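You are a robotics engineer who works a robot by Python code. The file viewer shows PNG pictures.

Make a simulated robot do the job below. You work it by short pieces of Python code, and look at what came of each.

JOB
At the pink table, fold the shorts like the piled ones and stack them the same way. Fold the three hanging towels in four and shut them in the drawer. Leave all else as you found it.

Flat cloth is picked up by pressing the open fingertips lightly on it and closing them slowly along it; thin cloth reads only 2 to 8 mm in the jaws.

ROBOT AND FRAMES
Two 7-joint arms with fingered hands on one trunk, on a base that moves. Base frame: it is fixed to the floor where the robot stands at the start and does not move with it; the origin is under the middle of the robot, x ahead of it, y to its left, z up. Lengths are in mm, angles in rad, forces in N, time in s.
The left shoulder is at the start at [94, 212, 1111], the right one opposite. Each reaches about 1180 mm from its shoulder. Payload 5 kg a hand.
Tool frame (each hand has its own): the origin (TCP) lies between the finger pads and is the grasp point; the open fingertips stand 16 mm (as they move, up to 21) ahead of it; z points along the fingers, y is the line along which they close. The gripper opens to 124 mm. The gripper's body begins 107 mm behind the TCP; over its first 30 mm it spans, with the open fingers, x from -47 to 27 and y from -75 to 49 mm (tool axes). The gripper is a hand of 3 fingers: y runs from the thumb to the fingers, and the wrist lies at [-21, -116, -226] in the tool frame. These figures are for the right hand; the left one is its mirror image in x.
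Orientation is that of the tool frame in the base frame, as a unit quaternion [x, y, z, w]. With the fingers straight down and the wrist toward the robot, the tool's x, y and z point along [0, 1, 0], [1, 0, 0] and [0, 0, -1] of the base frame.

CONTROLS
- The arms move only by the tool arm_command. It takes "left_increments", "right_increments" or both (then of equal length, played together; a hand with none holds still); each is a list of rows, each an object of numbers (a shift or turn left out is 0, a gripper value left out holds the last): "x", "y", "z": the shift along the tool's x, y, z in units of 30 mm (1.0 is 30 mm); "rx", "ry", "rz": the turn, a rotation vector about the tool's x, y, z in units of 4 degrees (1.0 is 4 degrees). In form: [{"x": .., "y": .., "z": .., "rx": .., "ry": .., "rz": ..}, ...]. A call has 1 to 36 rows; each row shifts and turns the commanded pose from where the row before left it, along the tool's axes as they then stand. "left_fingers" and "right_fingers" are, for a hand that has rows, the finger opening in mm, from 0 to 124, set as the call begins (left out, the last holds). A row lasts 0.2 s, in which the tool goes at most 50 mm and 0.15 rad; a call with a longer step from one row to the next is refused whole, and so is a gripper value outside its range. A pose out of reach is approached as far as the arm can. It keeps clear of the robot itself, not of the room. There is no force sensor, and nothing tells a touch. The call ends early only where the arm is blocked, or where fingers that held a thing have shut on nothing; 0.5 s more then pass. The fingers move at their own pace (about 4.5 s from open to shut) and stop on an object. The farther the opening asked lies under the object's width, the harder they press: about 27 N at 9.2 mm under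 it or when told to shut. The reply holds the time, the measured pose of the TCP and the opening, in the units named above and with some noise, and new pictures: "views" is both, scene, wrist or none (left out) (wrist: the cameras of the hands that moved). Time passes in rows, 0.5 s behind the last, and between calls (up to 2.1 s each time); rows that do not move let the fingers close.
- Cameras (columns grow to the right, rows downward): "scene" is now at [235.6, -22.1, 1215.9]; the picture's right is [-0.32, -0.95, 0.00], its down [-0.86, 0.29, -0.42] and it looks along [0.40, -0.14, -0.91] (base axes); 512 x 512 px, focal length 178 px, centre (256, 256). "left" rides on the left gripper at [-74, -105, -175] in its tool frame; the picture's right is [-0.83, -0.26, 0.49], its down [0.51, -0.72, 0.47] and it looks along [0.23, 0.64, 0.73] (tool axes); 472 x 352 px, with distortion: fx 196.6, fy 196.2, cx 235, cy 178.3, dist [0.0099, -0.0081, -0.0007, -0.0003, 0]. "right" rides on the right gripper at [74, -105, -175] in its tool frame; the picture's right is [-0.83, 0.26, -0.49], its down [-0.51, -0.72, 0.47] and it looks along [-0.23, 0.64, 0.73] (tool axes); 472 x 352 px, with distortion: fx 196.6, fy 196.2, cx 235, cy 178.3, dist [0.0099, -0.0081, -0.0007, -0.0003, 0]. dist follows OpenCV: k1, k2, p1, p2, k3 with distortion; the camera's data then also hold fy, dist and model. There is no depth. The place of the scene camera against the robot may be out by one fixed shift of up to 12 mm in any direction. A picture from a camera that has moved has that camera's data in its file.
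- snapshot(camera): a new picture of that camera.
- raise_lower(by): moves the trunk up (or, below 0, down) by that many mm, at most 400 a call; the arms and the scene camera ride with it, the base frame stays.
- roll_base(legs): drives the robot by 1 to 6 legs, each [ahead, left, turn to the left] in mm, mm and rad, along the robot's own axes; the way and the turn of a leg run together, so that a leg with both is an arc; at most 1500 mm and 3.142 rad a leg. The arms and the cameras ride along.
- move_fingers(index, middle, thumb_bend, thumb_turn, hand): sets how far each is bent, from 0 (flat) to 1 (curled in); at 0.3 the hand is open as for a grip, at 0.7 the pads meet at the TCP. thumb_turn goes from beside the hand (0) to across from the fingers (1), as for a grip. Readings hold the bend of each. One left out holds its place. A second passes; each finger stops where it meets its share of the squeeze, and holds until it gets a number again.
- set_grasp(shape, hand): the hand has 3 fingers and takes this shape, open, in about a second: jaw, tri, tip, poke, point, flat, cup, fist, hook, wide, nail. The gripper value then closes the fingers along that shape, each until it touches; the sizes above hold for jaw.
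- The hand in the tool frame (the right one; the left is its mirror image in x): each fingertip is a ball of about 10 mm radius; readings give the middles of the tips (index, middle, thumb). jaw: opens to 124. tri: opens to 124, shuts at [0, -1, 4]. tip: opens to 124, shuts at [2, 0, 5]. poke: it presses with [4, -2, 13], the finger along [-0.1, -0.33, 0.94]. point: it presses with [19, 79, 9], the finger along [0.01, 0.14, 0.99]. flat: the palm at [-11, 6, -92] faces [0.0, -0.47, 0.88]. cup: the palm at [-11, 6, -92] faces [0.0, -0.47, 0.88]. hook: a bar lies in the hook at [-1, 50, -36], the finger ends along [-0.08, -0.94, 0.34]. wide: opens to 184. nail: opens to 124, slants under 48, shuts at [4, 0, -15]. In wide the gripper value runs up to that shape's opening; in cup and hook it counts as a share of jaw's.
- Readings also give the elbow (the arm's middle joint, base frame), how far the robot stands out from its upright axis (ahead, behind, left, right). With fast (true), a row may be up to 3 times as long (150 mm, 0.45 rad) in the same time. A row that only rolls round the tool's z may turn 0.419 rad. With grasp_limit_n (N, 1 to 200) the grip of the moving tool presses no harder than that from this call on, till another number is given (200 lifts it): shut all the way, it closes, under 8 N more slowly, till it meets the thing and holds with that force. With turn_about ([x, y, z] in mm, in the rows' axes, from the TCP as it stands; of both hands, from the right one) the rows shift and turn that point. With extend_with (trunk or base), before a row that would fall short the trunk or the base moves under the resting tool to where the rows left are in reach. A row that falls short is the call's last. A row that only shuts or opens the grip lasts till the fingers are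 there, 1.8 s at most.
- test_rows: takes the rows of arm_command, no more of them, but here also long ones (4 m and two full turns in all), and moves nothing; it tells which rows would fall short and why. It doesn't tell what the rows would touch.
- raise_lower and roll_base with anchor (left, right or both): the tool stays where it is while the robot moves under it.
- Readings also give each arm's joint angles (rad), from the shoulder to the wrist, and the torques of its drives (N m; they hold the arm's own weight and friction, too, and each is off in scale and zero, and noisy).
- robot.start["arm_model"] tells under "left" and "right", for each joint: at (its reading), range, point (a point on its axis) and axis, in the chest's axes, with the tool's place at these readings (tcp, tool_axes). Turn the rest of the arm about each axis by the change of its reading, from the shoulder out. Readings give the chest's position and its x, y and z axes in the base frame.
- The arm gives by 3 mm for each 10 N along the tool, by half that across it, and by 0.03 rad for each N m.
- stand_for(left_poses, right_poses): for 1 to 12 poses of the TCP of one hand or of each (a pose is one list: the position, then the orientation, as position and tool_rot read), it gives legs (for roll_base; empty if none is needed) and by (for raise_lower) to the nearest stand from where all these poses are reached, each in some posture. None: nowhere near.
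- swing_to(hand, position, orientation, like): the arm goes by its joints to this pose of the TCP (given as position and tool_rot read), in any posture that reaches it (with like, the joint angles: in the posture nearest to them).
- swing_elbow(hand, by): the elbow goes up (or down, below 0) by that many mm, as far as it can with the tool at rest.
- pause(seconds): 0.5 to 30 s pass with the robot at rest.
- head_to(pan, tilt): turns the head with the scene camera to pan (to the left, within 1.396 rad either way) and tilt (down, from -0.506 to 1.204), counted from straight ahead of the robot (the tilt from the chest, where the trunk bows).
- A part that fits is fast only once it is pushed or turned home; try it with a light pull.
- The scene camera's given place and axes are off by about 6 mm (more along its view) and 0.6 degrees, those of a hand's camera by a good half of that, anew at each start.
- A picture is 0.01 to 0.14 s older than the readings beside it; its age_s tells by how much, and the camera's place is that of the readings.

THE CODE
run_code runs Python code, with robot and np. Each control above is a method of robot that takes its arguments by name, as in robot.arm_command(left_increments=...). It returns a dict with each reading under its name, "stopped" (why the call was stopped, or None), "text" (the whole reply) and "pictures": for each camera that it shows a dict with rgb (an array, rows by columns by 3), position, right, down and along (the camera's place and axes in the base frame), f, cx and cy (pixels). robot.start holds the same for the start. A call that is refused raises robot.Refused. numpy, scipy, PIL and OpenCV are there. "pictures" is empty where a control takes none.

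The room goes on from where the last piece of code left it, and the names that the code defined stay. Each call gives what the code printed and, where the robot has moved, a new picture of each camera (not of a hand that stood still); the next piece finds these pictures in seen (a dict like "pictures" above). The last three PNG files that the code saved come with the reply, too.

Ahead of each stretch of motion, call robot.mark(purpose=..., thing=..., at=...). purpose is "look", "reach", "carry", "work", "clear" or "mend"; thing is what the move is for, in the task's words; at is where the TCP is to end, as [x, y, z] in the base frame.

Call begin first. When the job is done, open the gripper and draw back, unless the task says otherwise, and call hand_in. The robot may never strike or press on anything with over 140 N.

Request:
begin()

```text
The code runs in /workdir/runs/start0.
t: 0.0
left_position: [725.2, 147.4, 917.4]
left_tool_rot: [0.71, 0.704, 0.001, 0.002]
left_width: 123.8
left_shape: jaw
left_bend: [0.3, 0.3, 0.3, 0.97]
left_fingertips: [[-8.4, 70.5, 3.5], [16.1, 72.3, 5.1], [-0.1, -72.1, 1.7]]
left_joint angles: [1.674, 0.771, -0.874, 2.112, 0.813, -1.705, 0.99]
left_joint torques: [32.75, 7.5, 14.45, 2.77, -0.86, 0.86, -0.04]
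left_elbow: [421.9, 524.7, 955.0]
right_position: [585.3, -378.9, 863.2]
right_tool_rot: [0.709, 0.705, 0.002, 0.001]
right_width: 123.8
right_shape: jaw
right_bend: [0.3, 0.3, 0.3, 0.97]
right_fingertips: [[9.4, 71.3, 4.3], [-16.5, 72.7, 5.1], [-0.2, -71.9, 2.5]]
right_joint angles: [0.415, 2.026, -0.099, 2.356, 0.962, -0.688, 1.276]
right_joint torques: [17.65, 26.05, 12.54, -3.76, -0.48, 0.2, -0.15]
right_elbow: [169.8, -643.0, 1307.1]
trunk travel left (down, up): [-300.0, 263.0]
robot x, y, heading: [-2.9, 2.9, 0.003]
stands out: [820.0, 290.0, 620.0, 740.0]
chest position: [77.9, -0.1, 1122.0]
chest axes: [[0.8196, 0.0, -0.573], [0.0, 1.0, 0.0], [0.573, 0.0, 0.8196]]
head pan, tilt: [-0.332, 1.134]
at 0 s; pictures: scene, right, left
```

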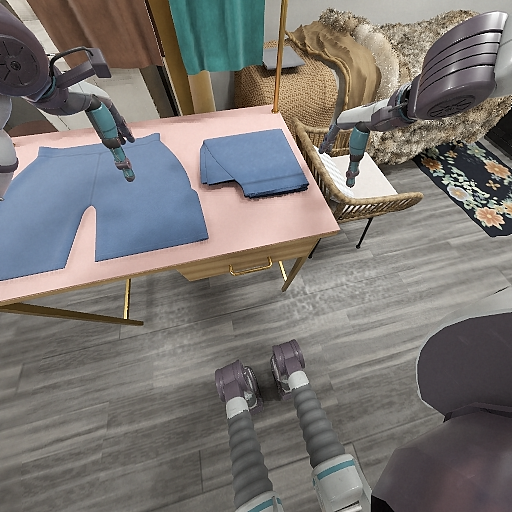

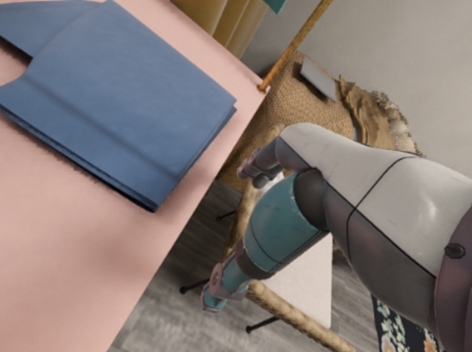

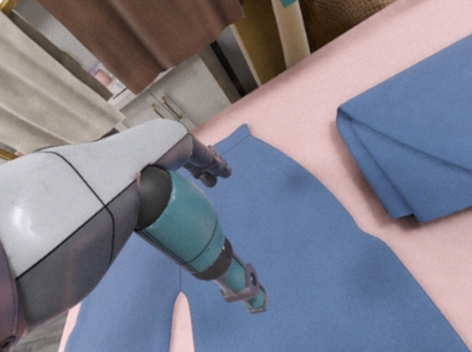

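```python
import numpy as np, json
from PIL import Image
s=robot.start
for k,v in s.items():
    if k not in('pictures','text'): print(k, v)
for c,p in s['pictures'].items():
    print(c,{k:(v if k!='rgb' else v.shape) for k,v in p.items()})
Image.fromarray(s['pictures']['scene']['rgb']).resize((1280,1280),Image.LANCZOS).save('s0.png')
```

```text
stopped None
t 0.0
left_position [725.2, 147.4, 917.4]
left_tool_rot [0.71, 0.704, 0.001, 0.002]
left_width 123.8
left_shape jaw
left_bend [0.3, 0.3, 0.3, 0.97]
left_fingertips [[-8.4, 70.5, 3.5], [16.1, 72.3, 5.1], [-0.1, -72.1, 1.7]]
left_joint angles [1.674, 0.771, -0.874, 2.112, 0.813, -1.705, 0.99]
left_joint torques [32.75, 7.5, 14.45, 2.77, -0.86, 0.86, -0.04]
left_elbow [421.9, 524.7, 955.0]
right_position [585.3, -378.9, 863.2]
right_tool_rot [0.709, 0.705, 0.002, 0.001]
right_width 123.8
right_shape jaw
right_bend [0.3, 0.3, 0.3, 0.97]
right_fingertips [[9.4, 71.3, 4.3], [-16.5, 72.7, 5.1], [-0.2, -71.9, 2.5]]
right_joint angles [0.415, 2.026, -0.099, 2.356, 0.962, -0.688, 1.276]
right_joint torques [17.65, 26.05, 12.54, -3.76, -0.48, 0.2, -0.15]
right_elbow [169.8, -643.0, 1307.1]
trunk travel left (down, up) [-300.0, 263.0]
robot x, y, heading [-2.9, 2.9, 0.003]
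stands out [820.0, 290.0, 620.0, 740.0]
chest position [77.9, -0.1, 1122.0]
chest axes [[0.8196, 0.0, -0.573], [0.0, 1.0, 0.0], [0.573, 0.0, 0.8196]]
head pan, tilt [-0.332, 1.134]
arm_model {'left': {'at': [1.67342, 0.77091, -0.87458, 2.11115, 0.81297, -1.70449, 0.98908], 'range': [[-1.15192, 2.96706], [-0.40143, 2.56563], [-2.56563, 2.56563], [0.03491, 2.51327], [-2.86234, 2.86234], [-2.00713, 2.00713], [-3.00197, 3.00197]], 'point': [[20.0, 127.9, 0.0], [20.0, 211.7, 0.0], [122.4, 311.7, 10.5], [378.1, 525.3, 60.0], [413.3, 419.3, 153.7], [423.1, 169.9, 320.7], [475.5, 169.5, 303.9]], 'axis': [[0.0, -1.0, 0.0], [-0.1024, 0.0, 0.9947], [-0.7135, -0.6968, -0.0735], [0.5231, -0.46, -0.7175], [-0.0327, 0.8304, -0.5562], [-0.2591, -0.5445, -0.7977], [-0.9523, 0.0063, 0.305]], 'slides': [False, False, False, False, False, False, False], 'tcp': [647.6, 147.2, 203.2], 'tool_axes': [[0.0078, 1.0, 0.0037], [0.8167, -0.0085, 0.577], [0.577, -0.0015, -0.8167]]}, 'right': {'at': [0.41469, 2.0265, -0.09913, 2.35654, 0.96168, -0.68714, 1.27566], 'range': [[-1.15192, 2.96706], [-0.40143, 2.56563], [-2.56563, 2.56563], [0.03491, 2.51327], [-2.86234, 2.86234], [-2.00713, 2.00713], [-3.00197, 3.00197]], 'point': [[20.0, -128.0, 0.0], [20.0, -211.7, 0.0], [-5.5, -340.6, 57.8], [-30.9, -642.9, 204.2], [101.0, -581.4, 214.2], [339.5, -399.9, 196.5], [391.9, -400.0, 179.6]], 'axis': [[0.0, -1.0, 0.0], [-0.9152, 0.0, -0.403], [-0.1774, -0.8979, 0.4028], [-0.2694, 0.438, 0.8577], [0.7945, 0.6044, -0.059], [0.2922, -0.2952, 0.9097], [0.9519, -0.0021, -0.3064]], 'slides': [False, False, False, False, False, False, False], 'tcp': [564.1, -378.9, 78.8], 'tool_axes': [[0.0034, 1.0, 0.0037], [0.8176, -0.0049, 0.5758], [0.5758, 0.001, -0.8176]]}}
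scene {'position': array([ 235.6,  -22.1, 1215.9]), 'right': array([-0.3248, -0.9458,  0.    ]), 'down': array([-0.8575,  0.2945, -0.422 ]), 'along': array([ 0.3991, -0.1371, -0.9066]), 'f': 177.9, 'cx': 256.0, 'cy': 256.0, 'age_s': 0.035, 'rgb': (512, 512, 3)}
right {'position': array([ 480.8, -304.8, 1038. ]), 'right': array([ 0.2562, -0.8317,  0.4926]), 'down': array([-0.7227, -0.5032, -0.4738]), 'along': array([ 0.6419, -0.2346, -0.73  ]), 'f': 196.6, 'cx': 235.0, 'cy': 178.3, 'fy': 196.2, 'dist': array([ 0.0099, -0.0081, -0.0007, -0.0003,  0.    ]), 'model': 'radial', 'age_s': 0.018, 'rgb': (352, 472, 3)}
left {'position': array([ 617.4,   74.6, 1091.3]), 'right': array([-0.2665, -0.8288, -0.492 ]), 'down': array([-0.7152,  0.5123, -0.4754]), 'along': array([ 0.6462,  0.2251, -0.7293]), 'f': 196.6, 'cx': 235.0, 'cy': 178.3, 'fy': 196.2, 'dist': array([ 0.0099, -0.0081, -0.0007, -0.0003,  0.    ]), 'model': 'radial', 'age_s': 0.044, 'rgb': (352, 472, 3)}
at 0 s; pictures: s0.png
```

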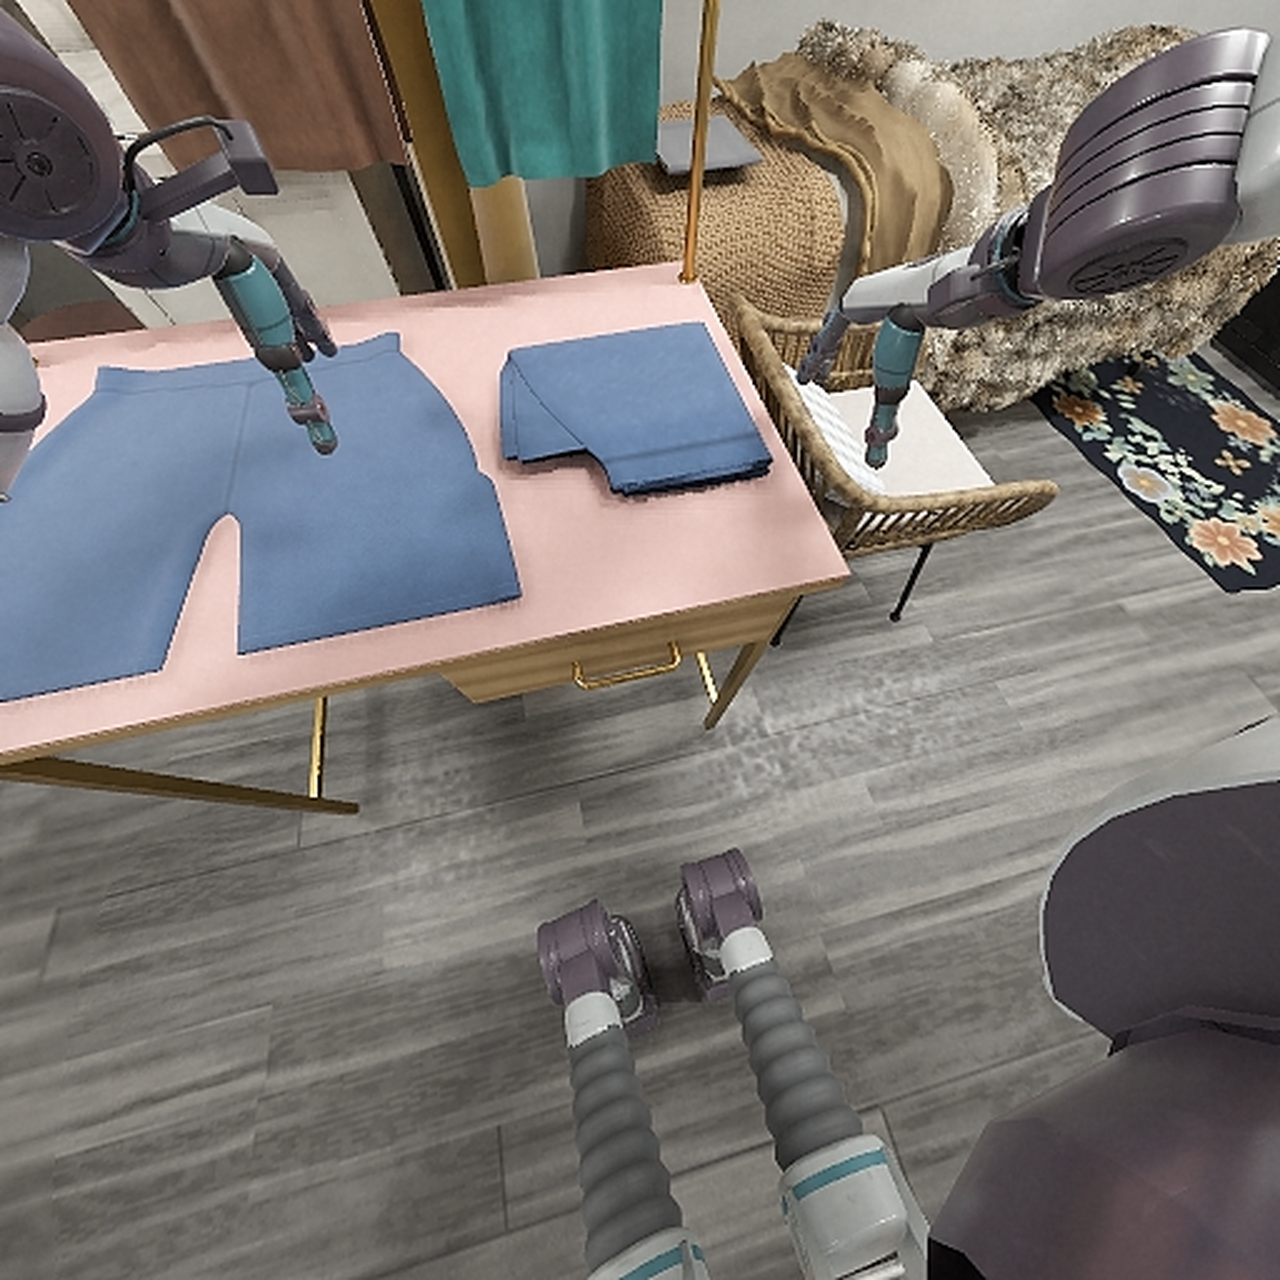

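```python
import cv2, pickle
from scipy.spatial.transform import Rotation as Rot
P={}
P['s0']=s['pictures']['scene'];P['r0']=s['pictures']['right'];P['l0']=s['pictures']['left']
def save(p,name,k=2.5,crop=None):
    im=Image.fromarray(p['rgb'])
    if crop: im=im.crop(crop)
    im=im.resize((int(im.width*k),int(im.height*k)),Image.LANCZOS); im.save(name)
robot.mark(purpose='look',thing='table, shorts and towels',at=s['left_position'])
r=robot.head_to(pan=0.15,tilt=0.55)
P['s1']=r['pictures']['scene']; save(P['s1'],'s1.png')
print(r['text'])
```

```text
t: 1.4
left_position: [725.2, 147.4, 917.4]
left_tool_rot: [0.71, 0.704, 0.001, 0.002]
left_width: 123.8
left_shape: jaw
left_bend: [0.3, 0.3, 0.3, 0.97]
left_fingertips: [[-8.4, 70.5, 3.5], [16.1, 72.3, 5.1], [-0.1, -72.1, 1.7]]
left_joint angles: [1.674, 0.771, -0.874, 2.112, 0.813, -1.705, 0.99]
left_joint torques: [32.69, 7.62, 15.0, 2.32, -1.12, 0.87, -0.08]
left_elbow: [421.9, 524.7, 955.0]
right_position: [585.3, -378.9, 863.2]
right_tool_rot: [0.709, 0.705, 0.002, 0.001]
right_width: 123.8
right_shape: jaw
right_bend: [0.3, 0.3, 0.3, 0.97]
right_fingertips: [[9.4, 71.3, 4.3], [-16.5, 72.7, 5.1], [-0.2, -71.9, 2.5]]
right_joint angles: [0.415, 2.026, -0.099, 2.356, 0.962, -0.688, 1.276]
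right_joint torques: [18.23, 25.87, 12.55, -3.39, -0.5, 0.26, -0.16]
right_elbow: [169.8, -643.0, 1307.1]
trunk travel left (down, up): [-300.0, 263.0]
robot x, y, heading: [-2.9, 2.9, 0.003]
stands out: [820.0, 290.0, 620.0, 740.0]
chest position: [77.9, -0.1, 1122.0]
chest axes: [[0.8196, 0.0, -0.573], [-0.0001, 1.0, 0.0], [0.573, 0.0, 0.8196]]
head pan, tilt: [0.15, 0.55]
at 1 s; pictures: scene, s1.png
```

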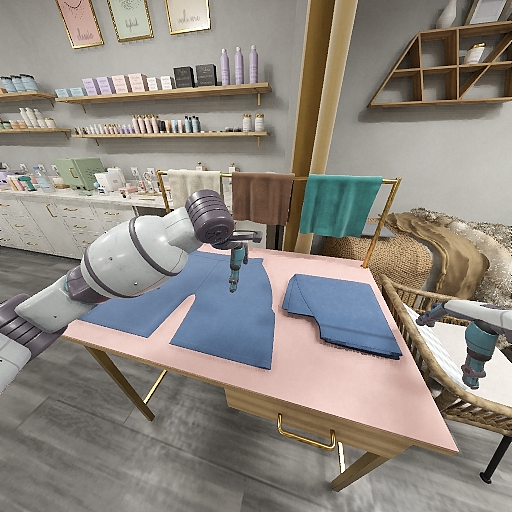

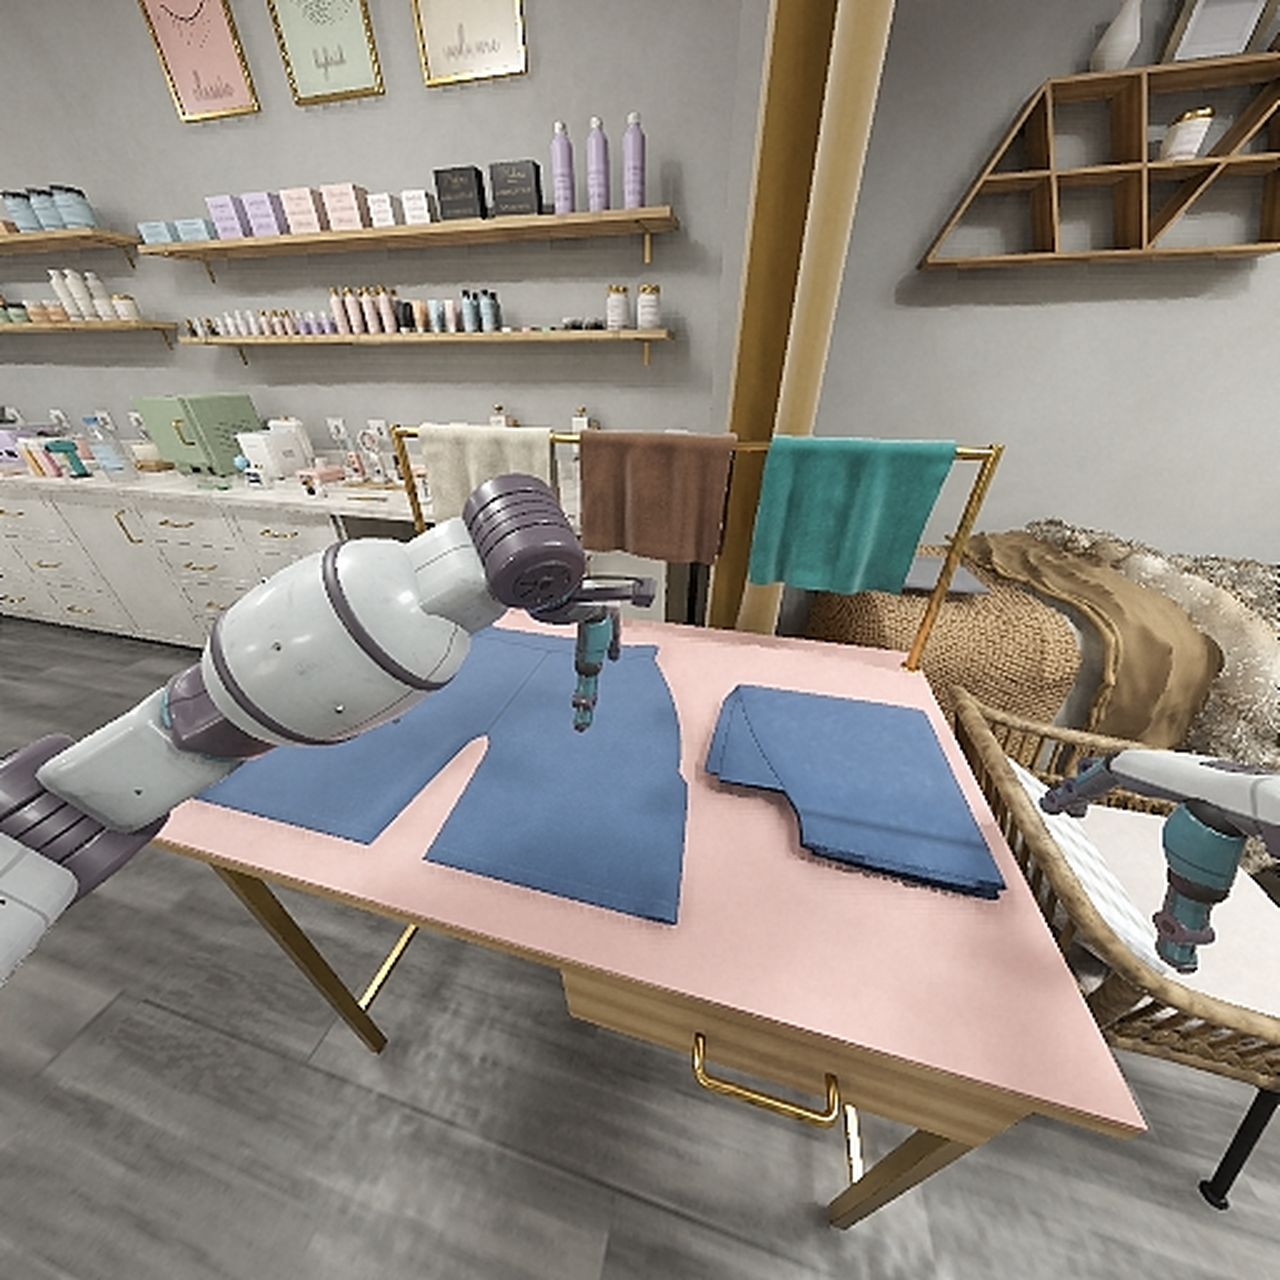

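```python
def ray(p,u,v):
    if 'dist' in p:
        K=np.array([[p['f'],0,p['cx']],[0,p['fy'],p['cy']],[0,0,1]])
        x,y=cv2.undistortPoints(np.array([[[u,v]]],float),K,np.array(p['dist']))[0,0]
    else:
        x,y=(u-p['cx'])/p['f'],(v-p['cy'])/p['f']
    d=np.array(p['along'])+x*np.array(p['right'])+y*np.array(p['down'])
    return np.array(p['position'],float),d/np.linalg.norm(d)
def hit(p,u,v,z):
    o,d=ray(p,u,v); return o+d*(z-o[2])/d[2]
def proj(p,X):
    X=np.asarray(X,float)-p['position']
    zc=X@p['along']; x=X@p['right']/zc; y=X@p['down']/zc
    if 'dist' in p:
        k1,k2,p1,p2,k3=p['dist']; r2=x*x+y*y; c=1+k1*r2+k2*r2*r2+k3*r2**3
        x,y=x*c+2*p1*x*y+p2*(r2+2*x*x), y*c+p1*(r2+2*y*y)+2*p2*x*y
        u,v=p['cx']+p['f']*x,p['cy']+p['fy']*y
        u=np.where((r2>3.0)|(zc<=0),-999,u)
    else:
        u,v=p['cx']+p['f']*x,p['cy']+p['f']*y
        u=np.where((zc<=0),-999,u)
    return np.stack([u,v],-1)
def tri(obs):
    A=np.zeros((3,3));b=np.zeros(3);R=[]
    for p,u,v in obs:
        o,d=ray(p,u,v);M=np.eye(3)-np.outer(d,d);A+=M;b+=M@o;R.append((o,M))
    X=np.linalg.solve(A,b)
    return X.round(1),[round(float(np.linalg.norm(M@(X-o))),1) for o,M in R]
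save(P['r0'],'r0.png',3);save(P['l0'],'l0.png',3);save(P['s0'],'s0c.png',4,(0,80,350,320))
print(P['s1']['position'])
```

```text
[ 274.9   15.8 1268.1]
at 1 s; pictures: r0.png, l0.png, s0c.png
```

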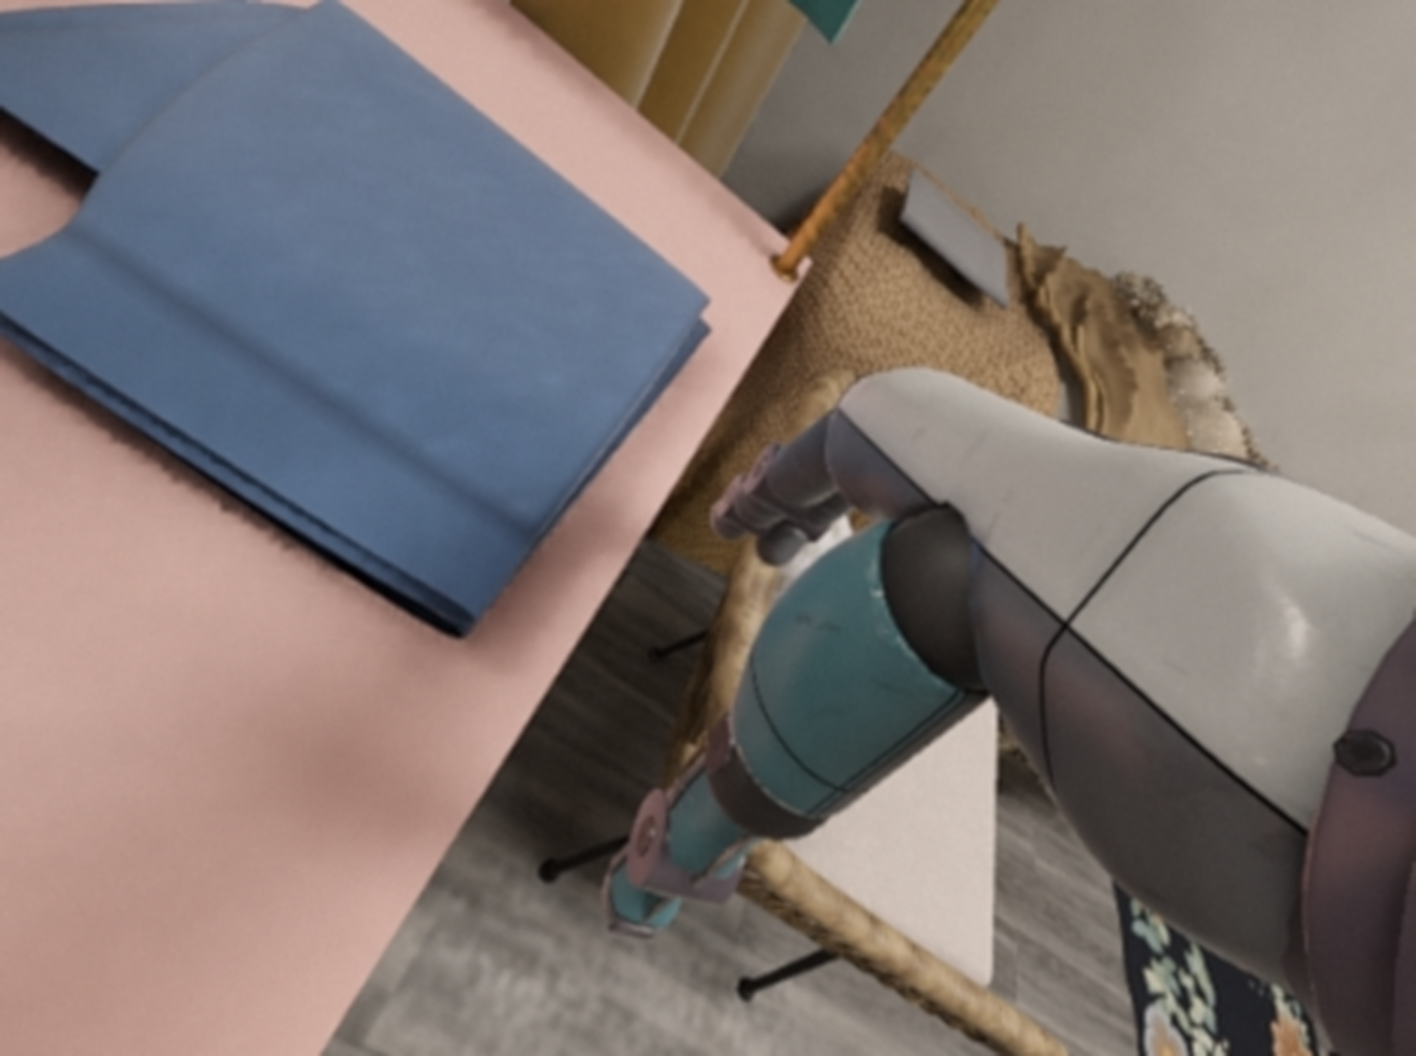

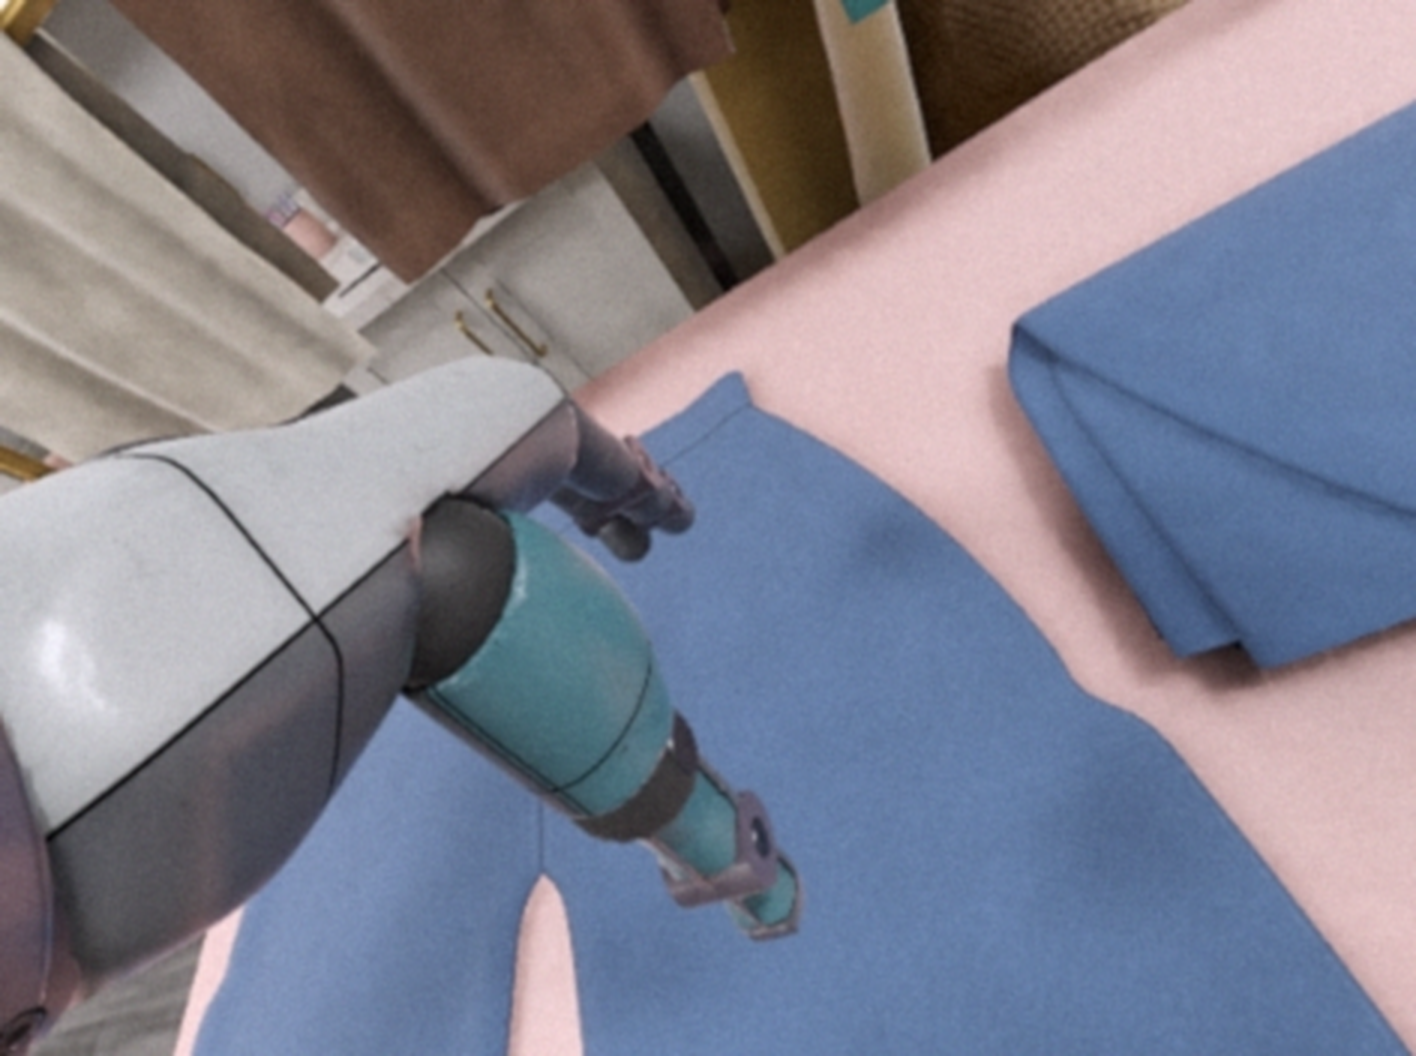

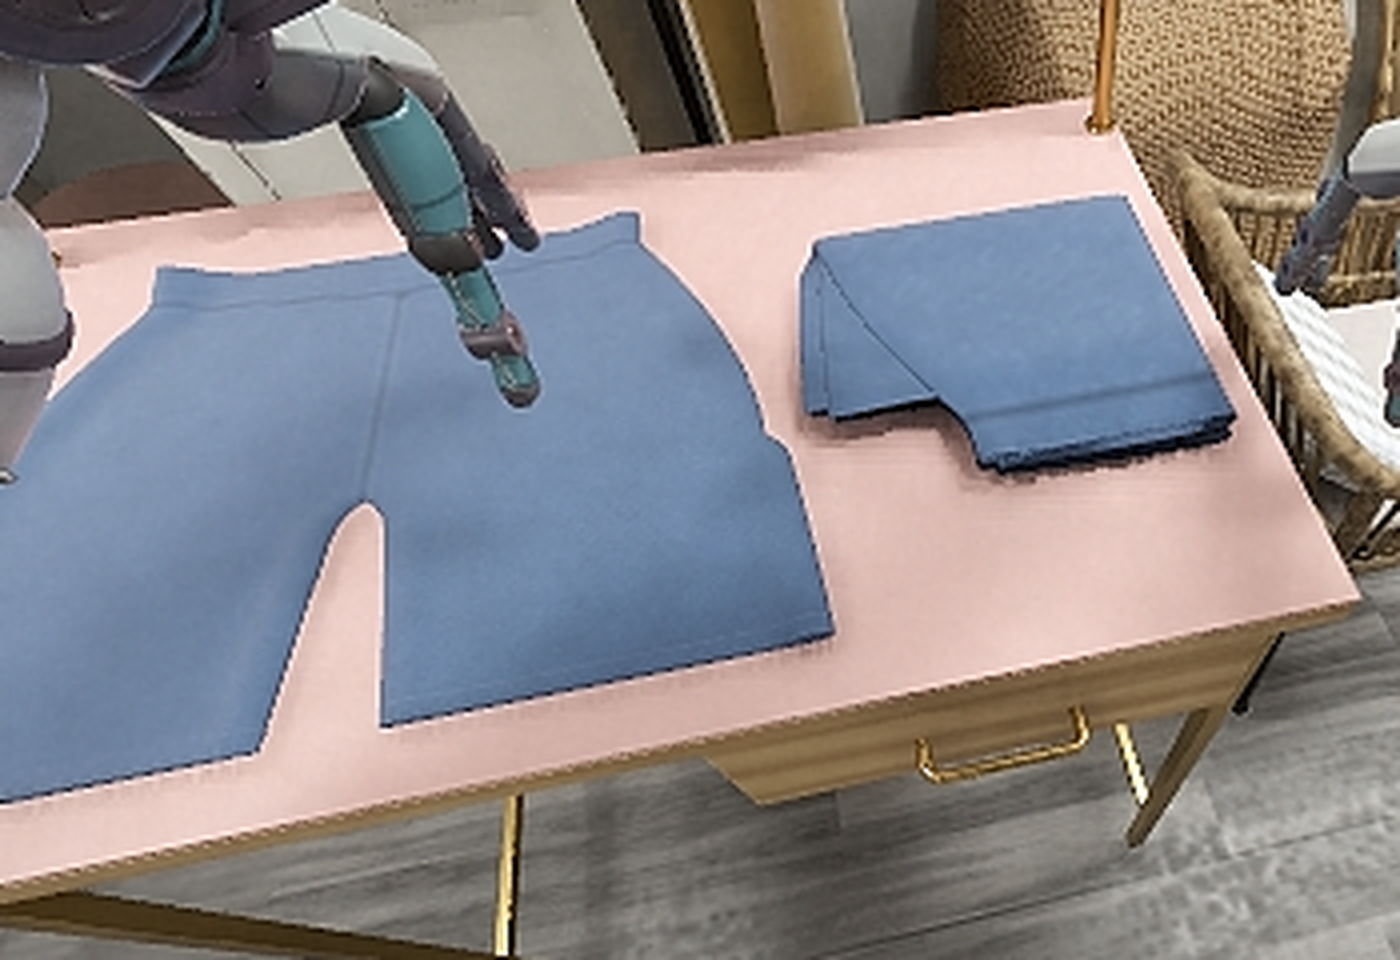

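```python
S0=lambda u,v:(P['s0'],u/4,80+v/4)
S1=lambda u,v:(P['s1'],u/2.5,v/2.5)
L0=lambda u,v:(P['l0'],u/3-.33,v/3-.33)
R0=lambda u,v:(P['r0'],u/3-.33,v/3-.33)
print('waist R',tri([S0(638,212),L0(738,371),S1(657,646)]))
print('crotch',tri([S0(368,502),L0(543,874),S1(483,735)]))
print('post base',tri([S0(1098,126),R0(785,268),S1(911,668)]))
print('table far right',tri([S0(1112,95),R0(812,262)]))
print('pile top far right',tri([S0(1127,197),R0(708,299),S1(925,711)]))
print('pile top far left',tri([S0(817,241),R0(333,0),L0(1017,322),S1(738,686)]))
print('pile top near right',tri([S0(1236,416),R0(473,612),S1(1005,884)]))
print('pile hem corner',tri([S0(833,417),L0(1268,668),S1(722,783)]))
print('pile hem corner low',tri([S0(806,414),L0(1183,658)]))
print('hem R',tri([S0(833,634),S1(677,924)]))
print('table near right',tri([S0(1360,598),S1(1146,1129)]))
```

```text
waist R (array([971.5,  88.8, 827. ]), [2.7, 1.6, 1.1])
crotch (array([716.1, 312.8, 813.3]), [2.2, 1.3, 2.1])
post base (array([ 995.4, -364.6,  809.4]), [3.4, 1.5, 2.2])
table far right (array([1019.5, -384.7,  820.2]), [4.1, 4.1])
pile top far right (array([ 826.8, -318.5,  842. ]), [1.9, 3.1, 1.5])
pile top far left (array([862.5, -53.4, 833.6]), [4.7, 0.8, 3.2, 1.5])
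pile top near right (array([ 571.3, -299.4,  837.3]), [1.2, 0.7, 0.7])
pile hem corner (array([665.5, -22.5, 829.4]), [4.5, 6.7, 5.9])
pile hem corner low (array([679.4,  -1.5, 829.2]), [3.9, 3.9])
hem R (array([486.1,  15.2, 837.6]), [1.4, 1.4])
table near right (array([ 413.9, -321.7,  813.1]), [0.0, 0.0])
at 1 s; pictures: none, as the robot has not moved
```

```python
from PIL import ImageDraw
def ortho(p,z,xr=(350,1150),yr=(-450,850),sc=1.0,name=None,grid=100,T=None,marks=()):
    # image: up = +x, left = +y ; T maps local (a,b,z)->base
    H=int((xr[1]-xr[0])*sc);W=int((yr[1]-yr[0])*sc)
    xs=xr[1]-(np.arange(H)+.5)/sc; ys=yr[1]-(np.arange(W)+.5)/sc
    X=np.stack(np.broadcast_arrays(xs[:,None],ys[None,:],np.full((1,1),float(z))),-1).reshape(-1,3)
    if T is not None: X=T(X)
    uv=proj(p,X).reshape(H,W,2).astype(np.float32)
    off=0.5 if 'dist' not in p else 0.0
    img=cv2.remap(p['rgb'],uv[...,0]-off,uv[...,1]-off,cv2.INTER_CUBIC)
    im=Image.fromarray(img);d=ImageDraw.Draw(im,'RGBA')
    if grid:
        for x in range(int(np.ceil(xr[0]/grid))*grid,int(xr[1])+1,grid):
            d.line([(0,(xr[1]-x)*sc),(W,(xr[1]-x)*sc)],fill=(255,255,0,70));d.text((2,(xr[1]-x)*sc),str(x),fill=(255,0,0,255))
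        for y in range(int(np.ceil(yr[0]/grid))*grid,int(yr[1])+1,grid):
            d.line([((yr[1]-y)*sc,0),((yr[1]-y)*sc,H)],fill=(255,255,0,70));d.text(((yr[1]-y)*sc+2,2),str(y),fill=(255,0,0,255))
    for m in marks:
        u,v=(yr[1]-m[1])*sc,(xr[1]-m[0])*sc
        d.ellipse([u-3,v-3,u+3,v+3],outline=(255,0,0,255))
    if name: im.save(name)
    return im
ortho(P['s0'],815,name='o0.png',yr=(-450,950));ortho(P['s1'],815,name='o1.png',yr=(-450,950));ortho(P['l0'],815,name='o2.png',yr=(-450,950))
```

```text
at 1 s; pictures: o0.png, o1.png, o2.png
```

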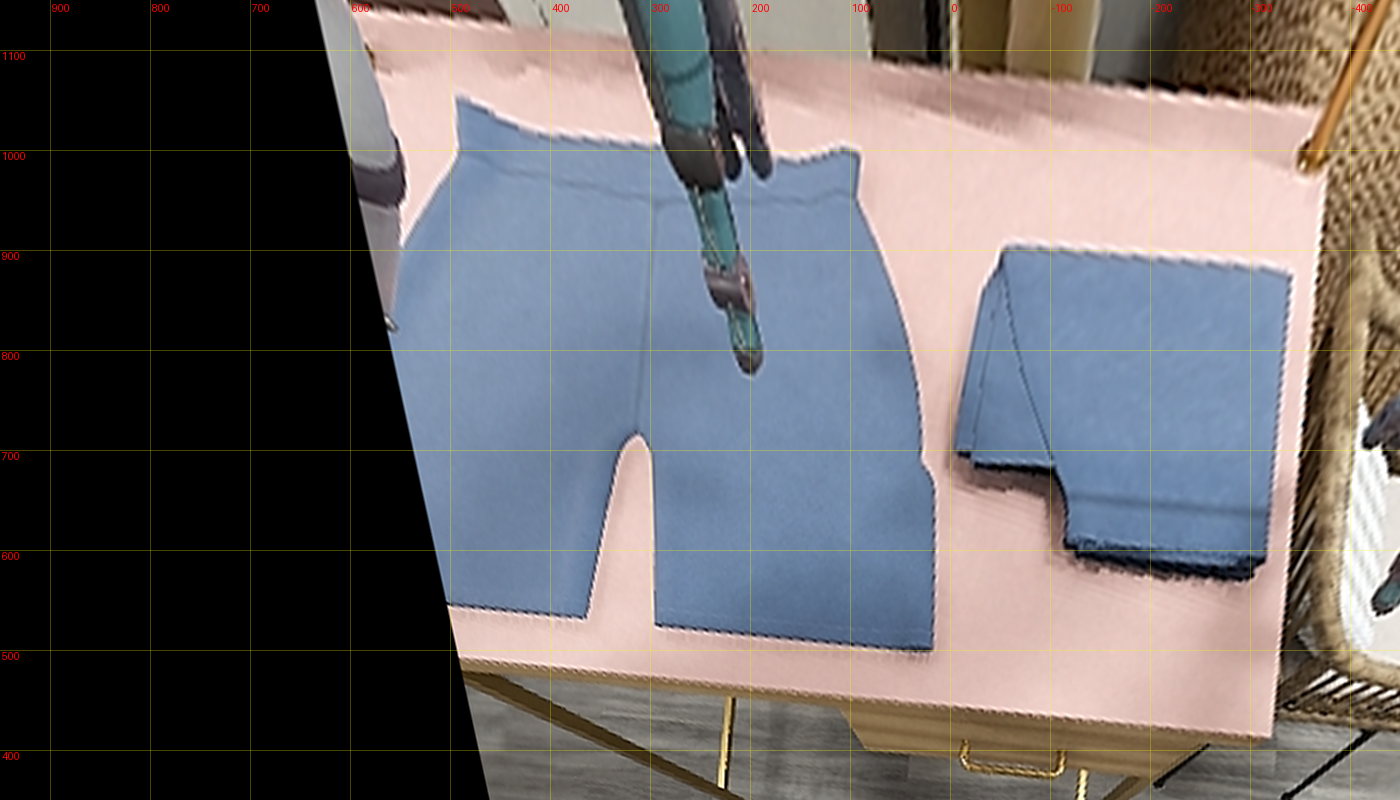

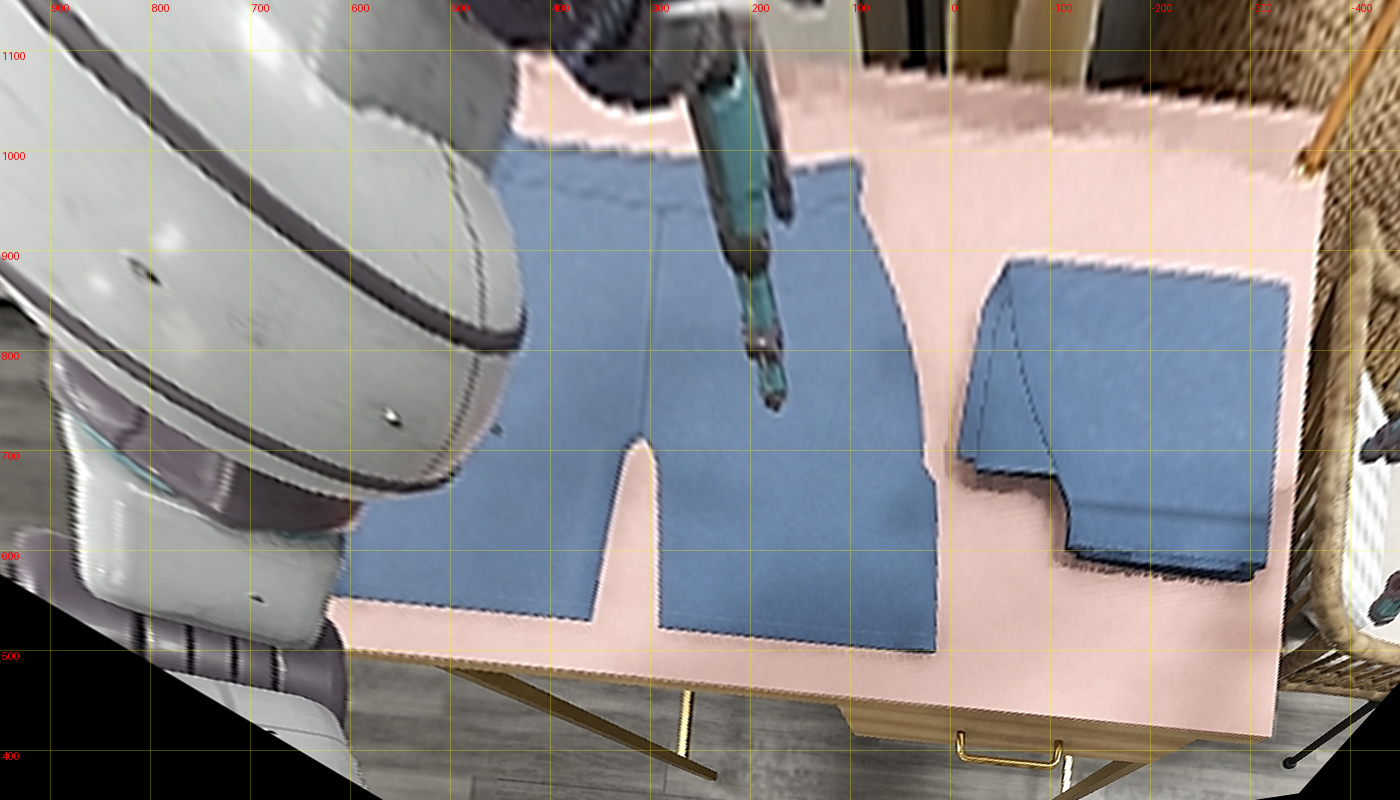

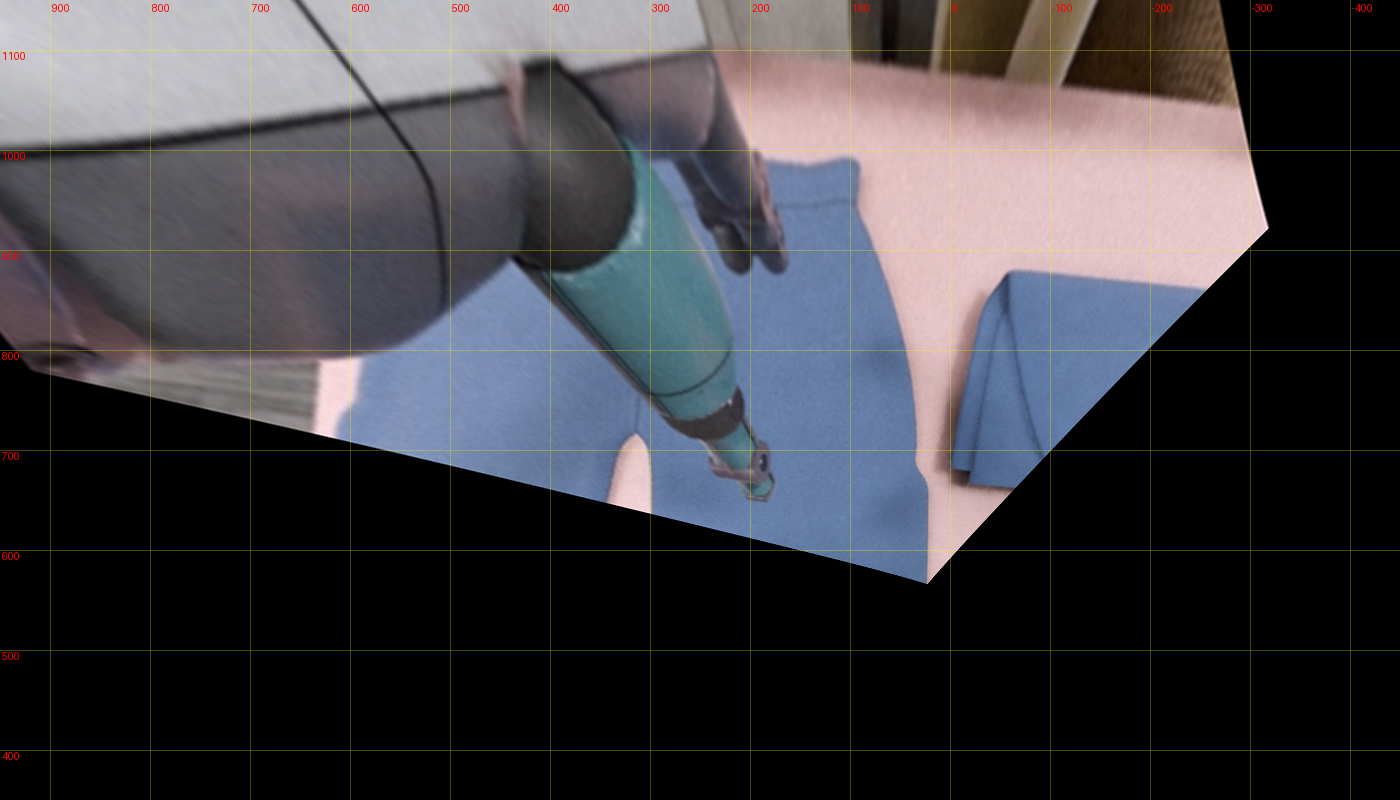

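```python
robot.mark(purpose='reach',thing='shorts',at=[725,147,1117])
r=robot.raise_lower(by=200)
print(r['text'])
P['s2']=robot.snapshot(camera='scene')['pictures']['scene'];save(P['s2'],'s2.png')
print(P['s2']['position'],P['s2']['along'])
```

```text
t: 4.4
left_position: [726.2, 147.4, 1115.1]
left_tool_rot: [0.71, 0.704, 0.0, 0.003]
left_width: 123.8
left_shape: jaw
left_bend: [0.3, 0.3, 0.3, 0.97]
left_fingertips: [[-8.4, 70.5, 3.5], [16.1, 72.3, 5.1], [-0.1, -72.1, 1.7]]
left_joint angles: [1.26, 0.599, -0.651, 1.99, 0.66, -1.782, 0.778]
left_joint torques: [35.37, 6.31, 13.36, 5.67, -0.75, 0.94, 0.11]
left_elbow: [391.0, 462.9, 1088.9]
right_position: [586.1, -379.1, 1061.4]
right_tool_rot: [0.708, 0.706, 0.001, 0.0]
right_width: 123.8
right_shape: jaw
right_bend: [0.3, 0.3, 0.3, 0.97]
right_fingertips: [[9.4, 71.3, 4.3], [-16.5, 72.7, 5.1], [-0.2, -71.9, 2.5]]
right_joint angles: [-0.084, 1.909, 0.195, 2.255, 1.03, -0.796, 1.136]
right_joint torques: [20.79, 25.49, 13.99, -2.63, -0.47, 0.43, -0.24]
right_elbow: [149.9, -661.0, 1449.7]
trunk travel left (down, up): [-500.0, 63.0]
robot x, y, heading: [-2.8, 2.9, 0.003]
stands out: [820.0, 260.0, 560.0, 760.0]
chest position: [31.3, -0.1, 1320.0]
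chest axes: [[0.9424, 0.0001, -0.3346], [-0.0001, 1.0, 0.0002], [0.3346, -0.0001, 0.9424]]
head pan, tilt: [0.152, 0.55]
[ 203.5   15.6 1487.9] [ 0.8426  0.1284 -0.5231]
at 4 s; pictures: scene, right, left, s2.png
```

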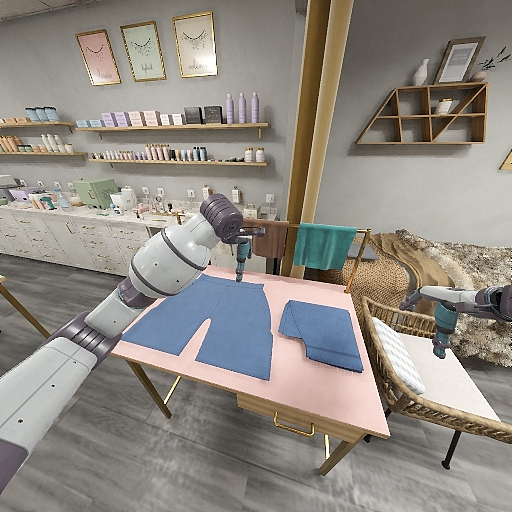

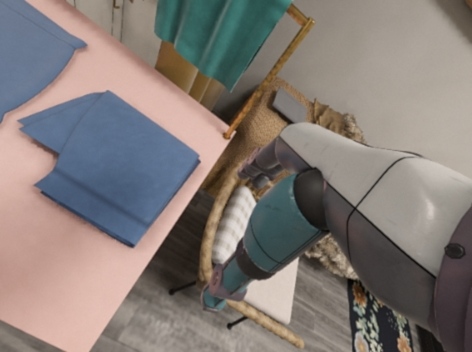

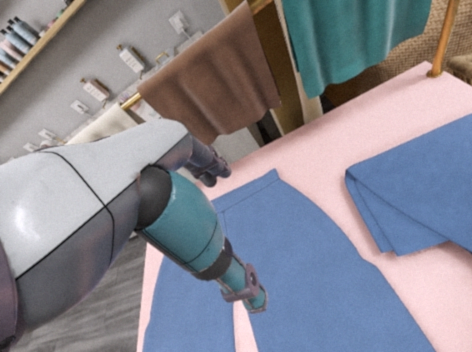

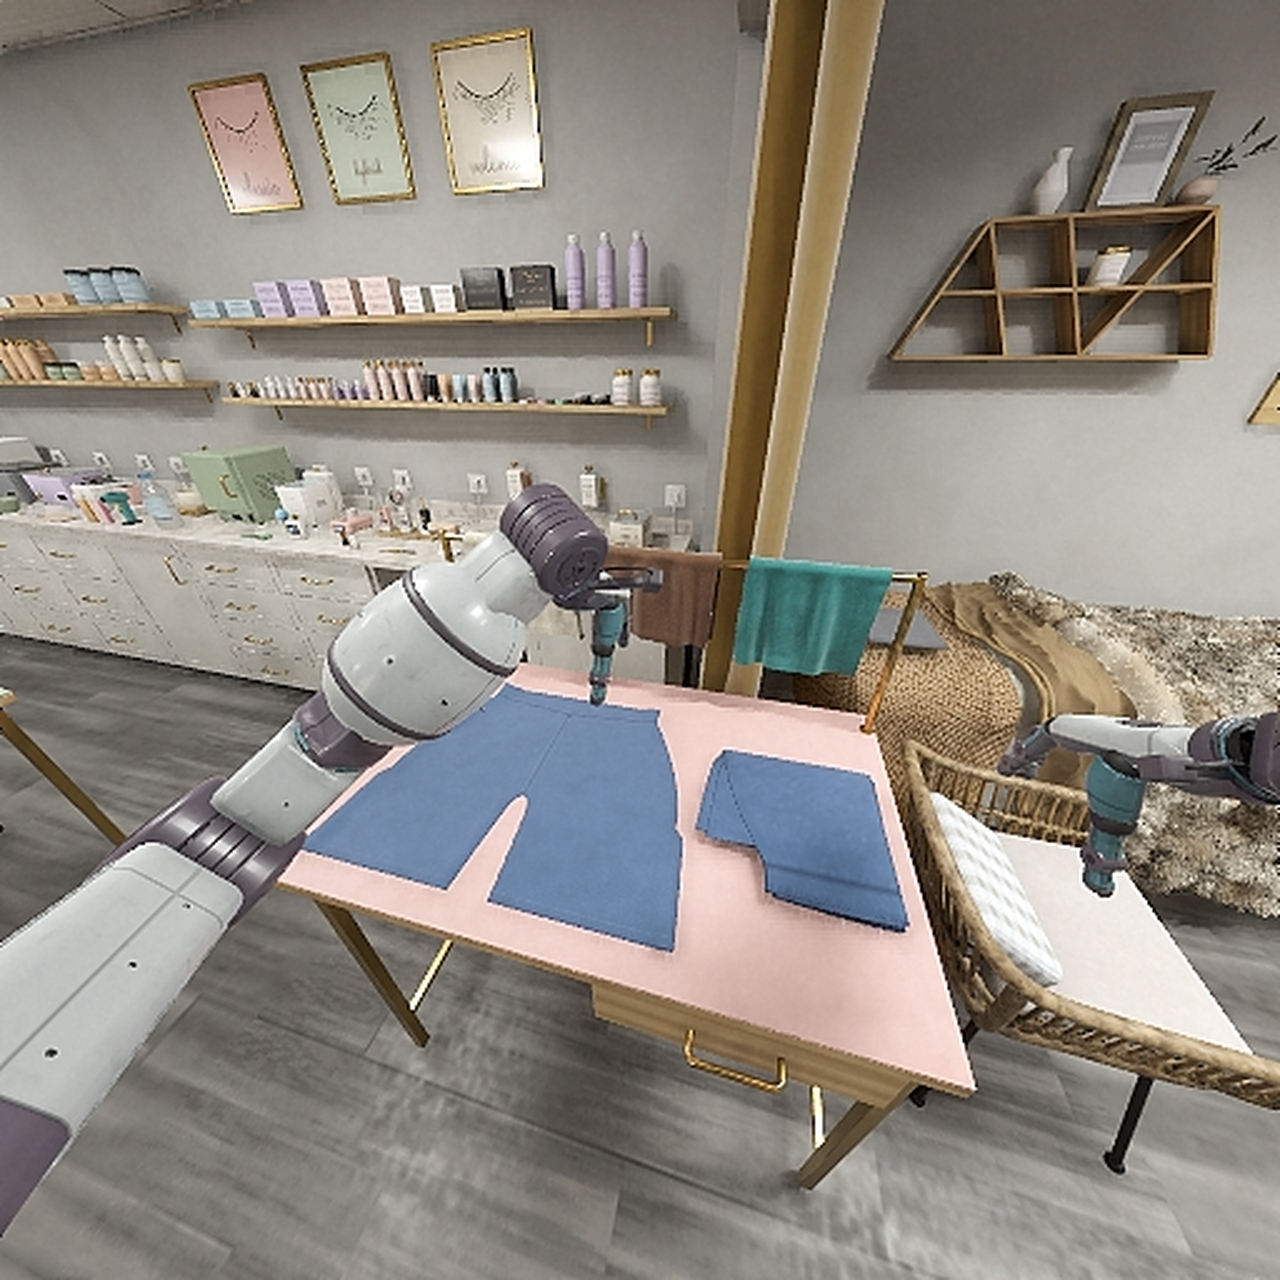

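```python
P['r2']=seen['right'];P['l2']=seen['left']
save(P['r2'],'r2.png',4,(0,0,330,352));save(P['l2'],'l2.png',3);save(P['s1'],'s1c.png',5,(140,150,420,290))
```

```text
at 4 s; pictures: r2.png, l2.png, s1c.png
```

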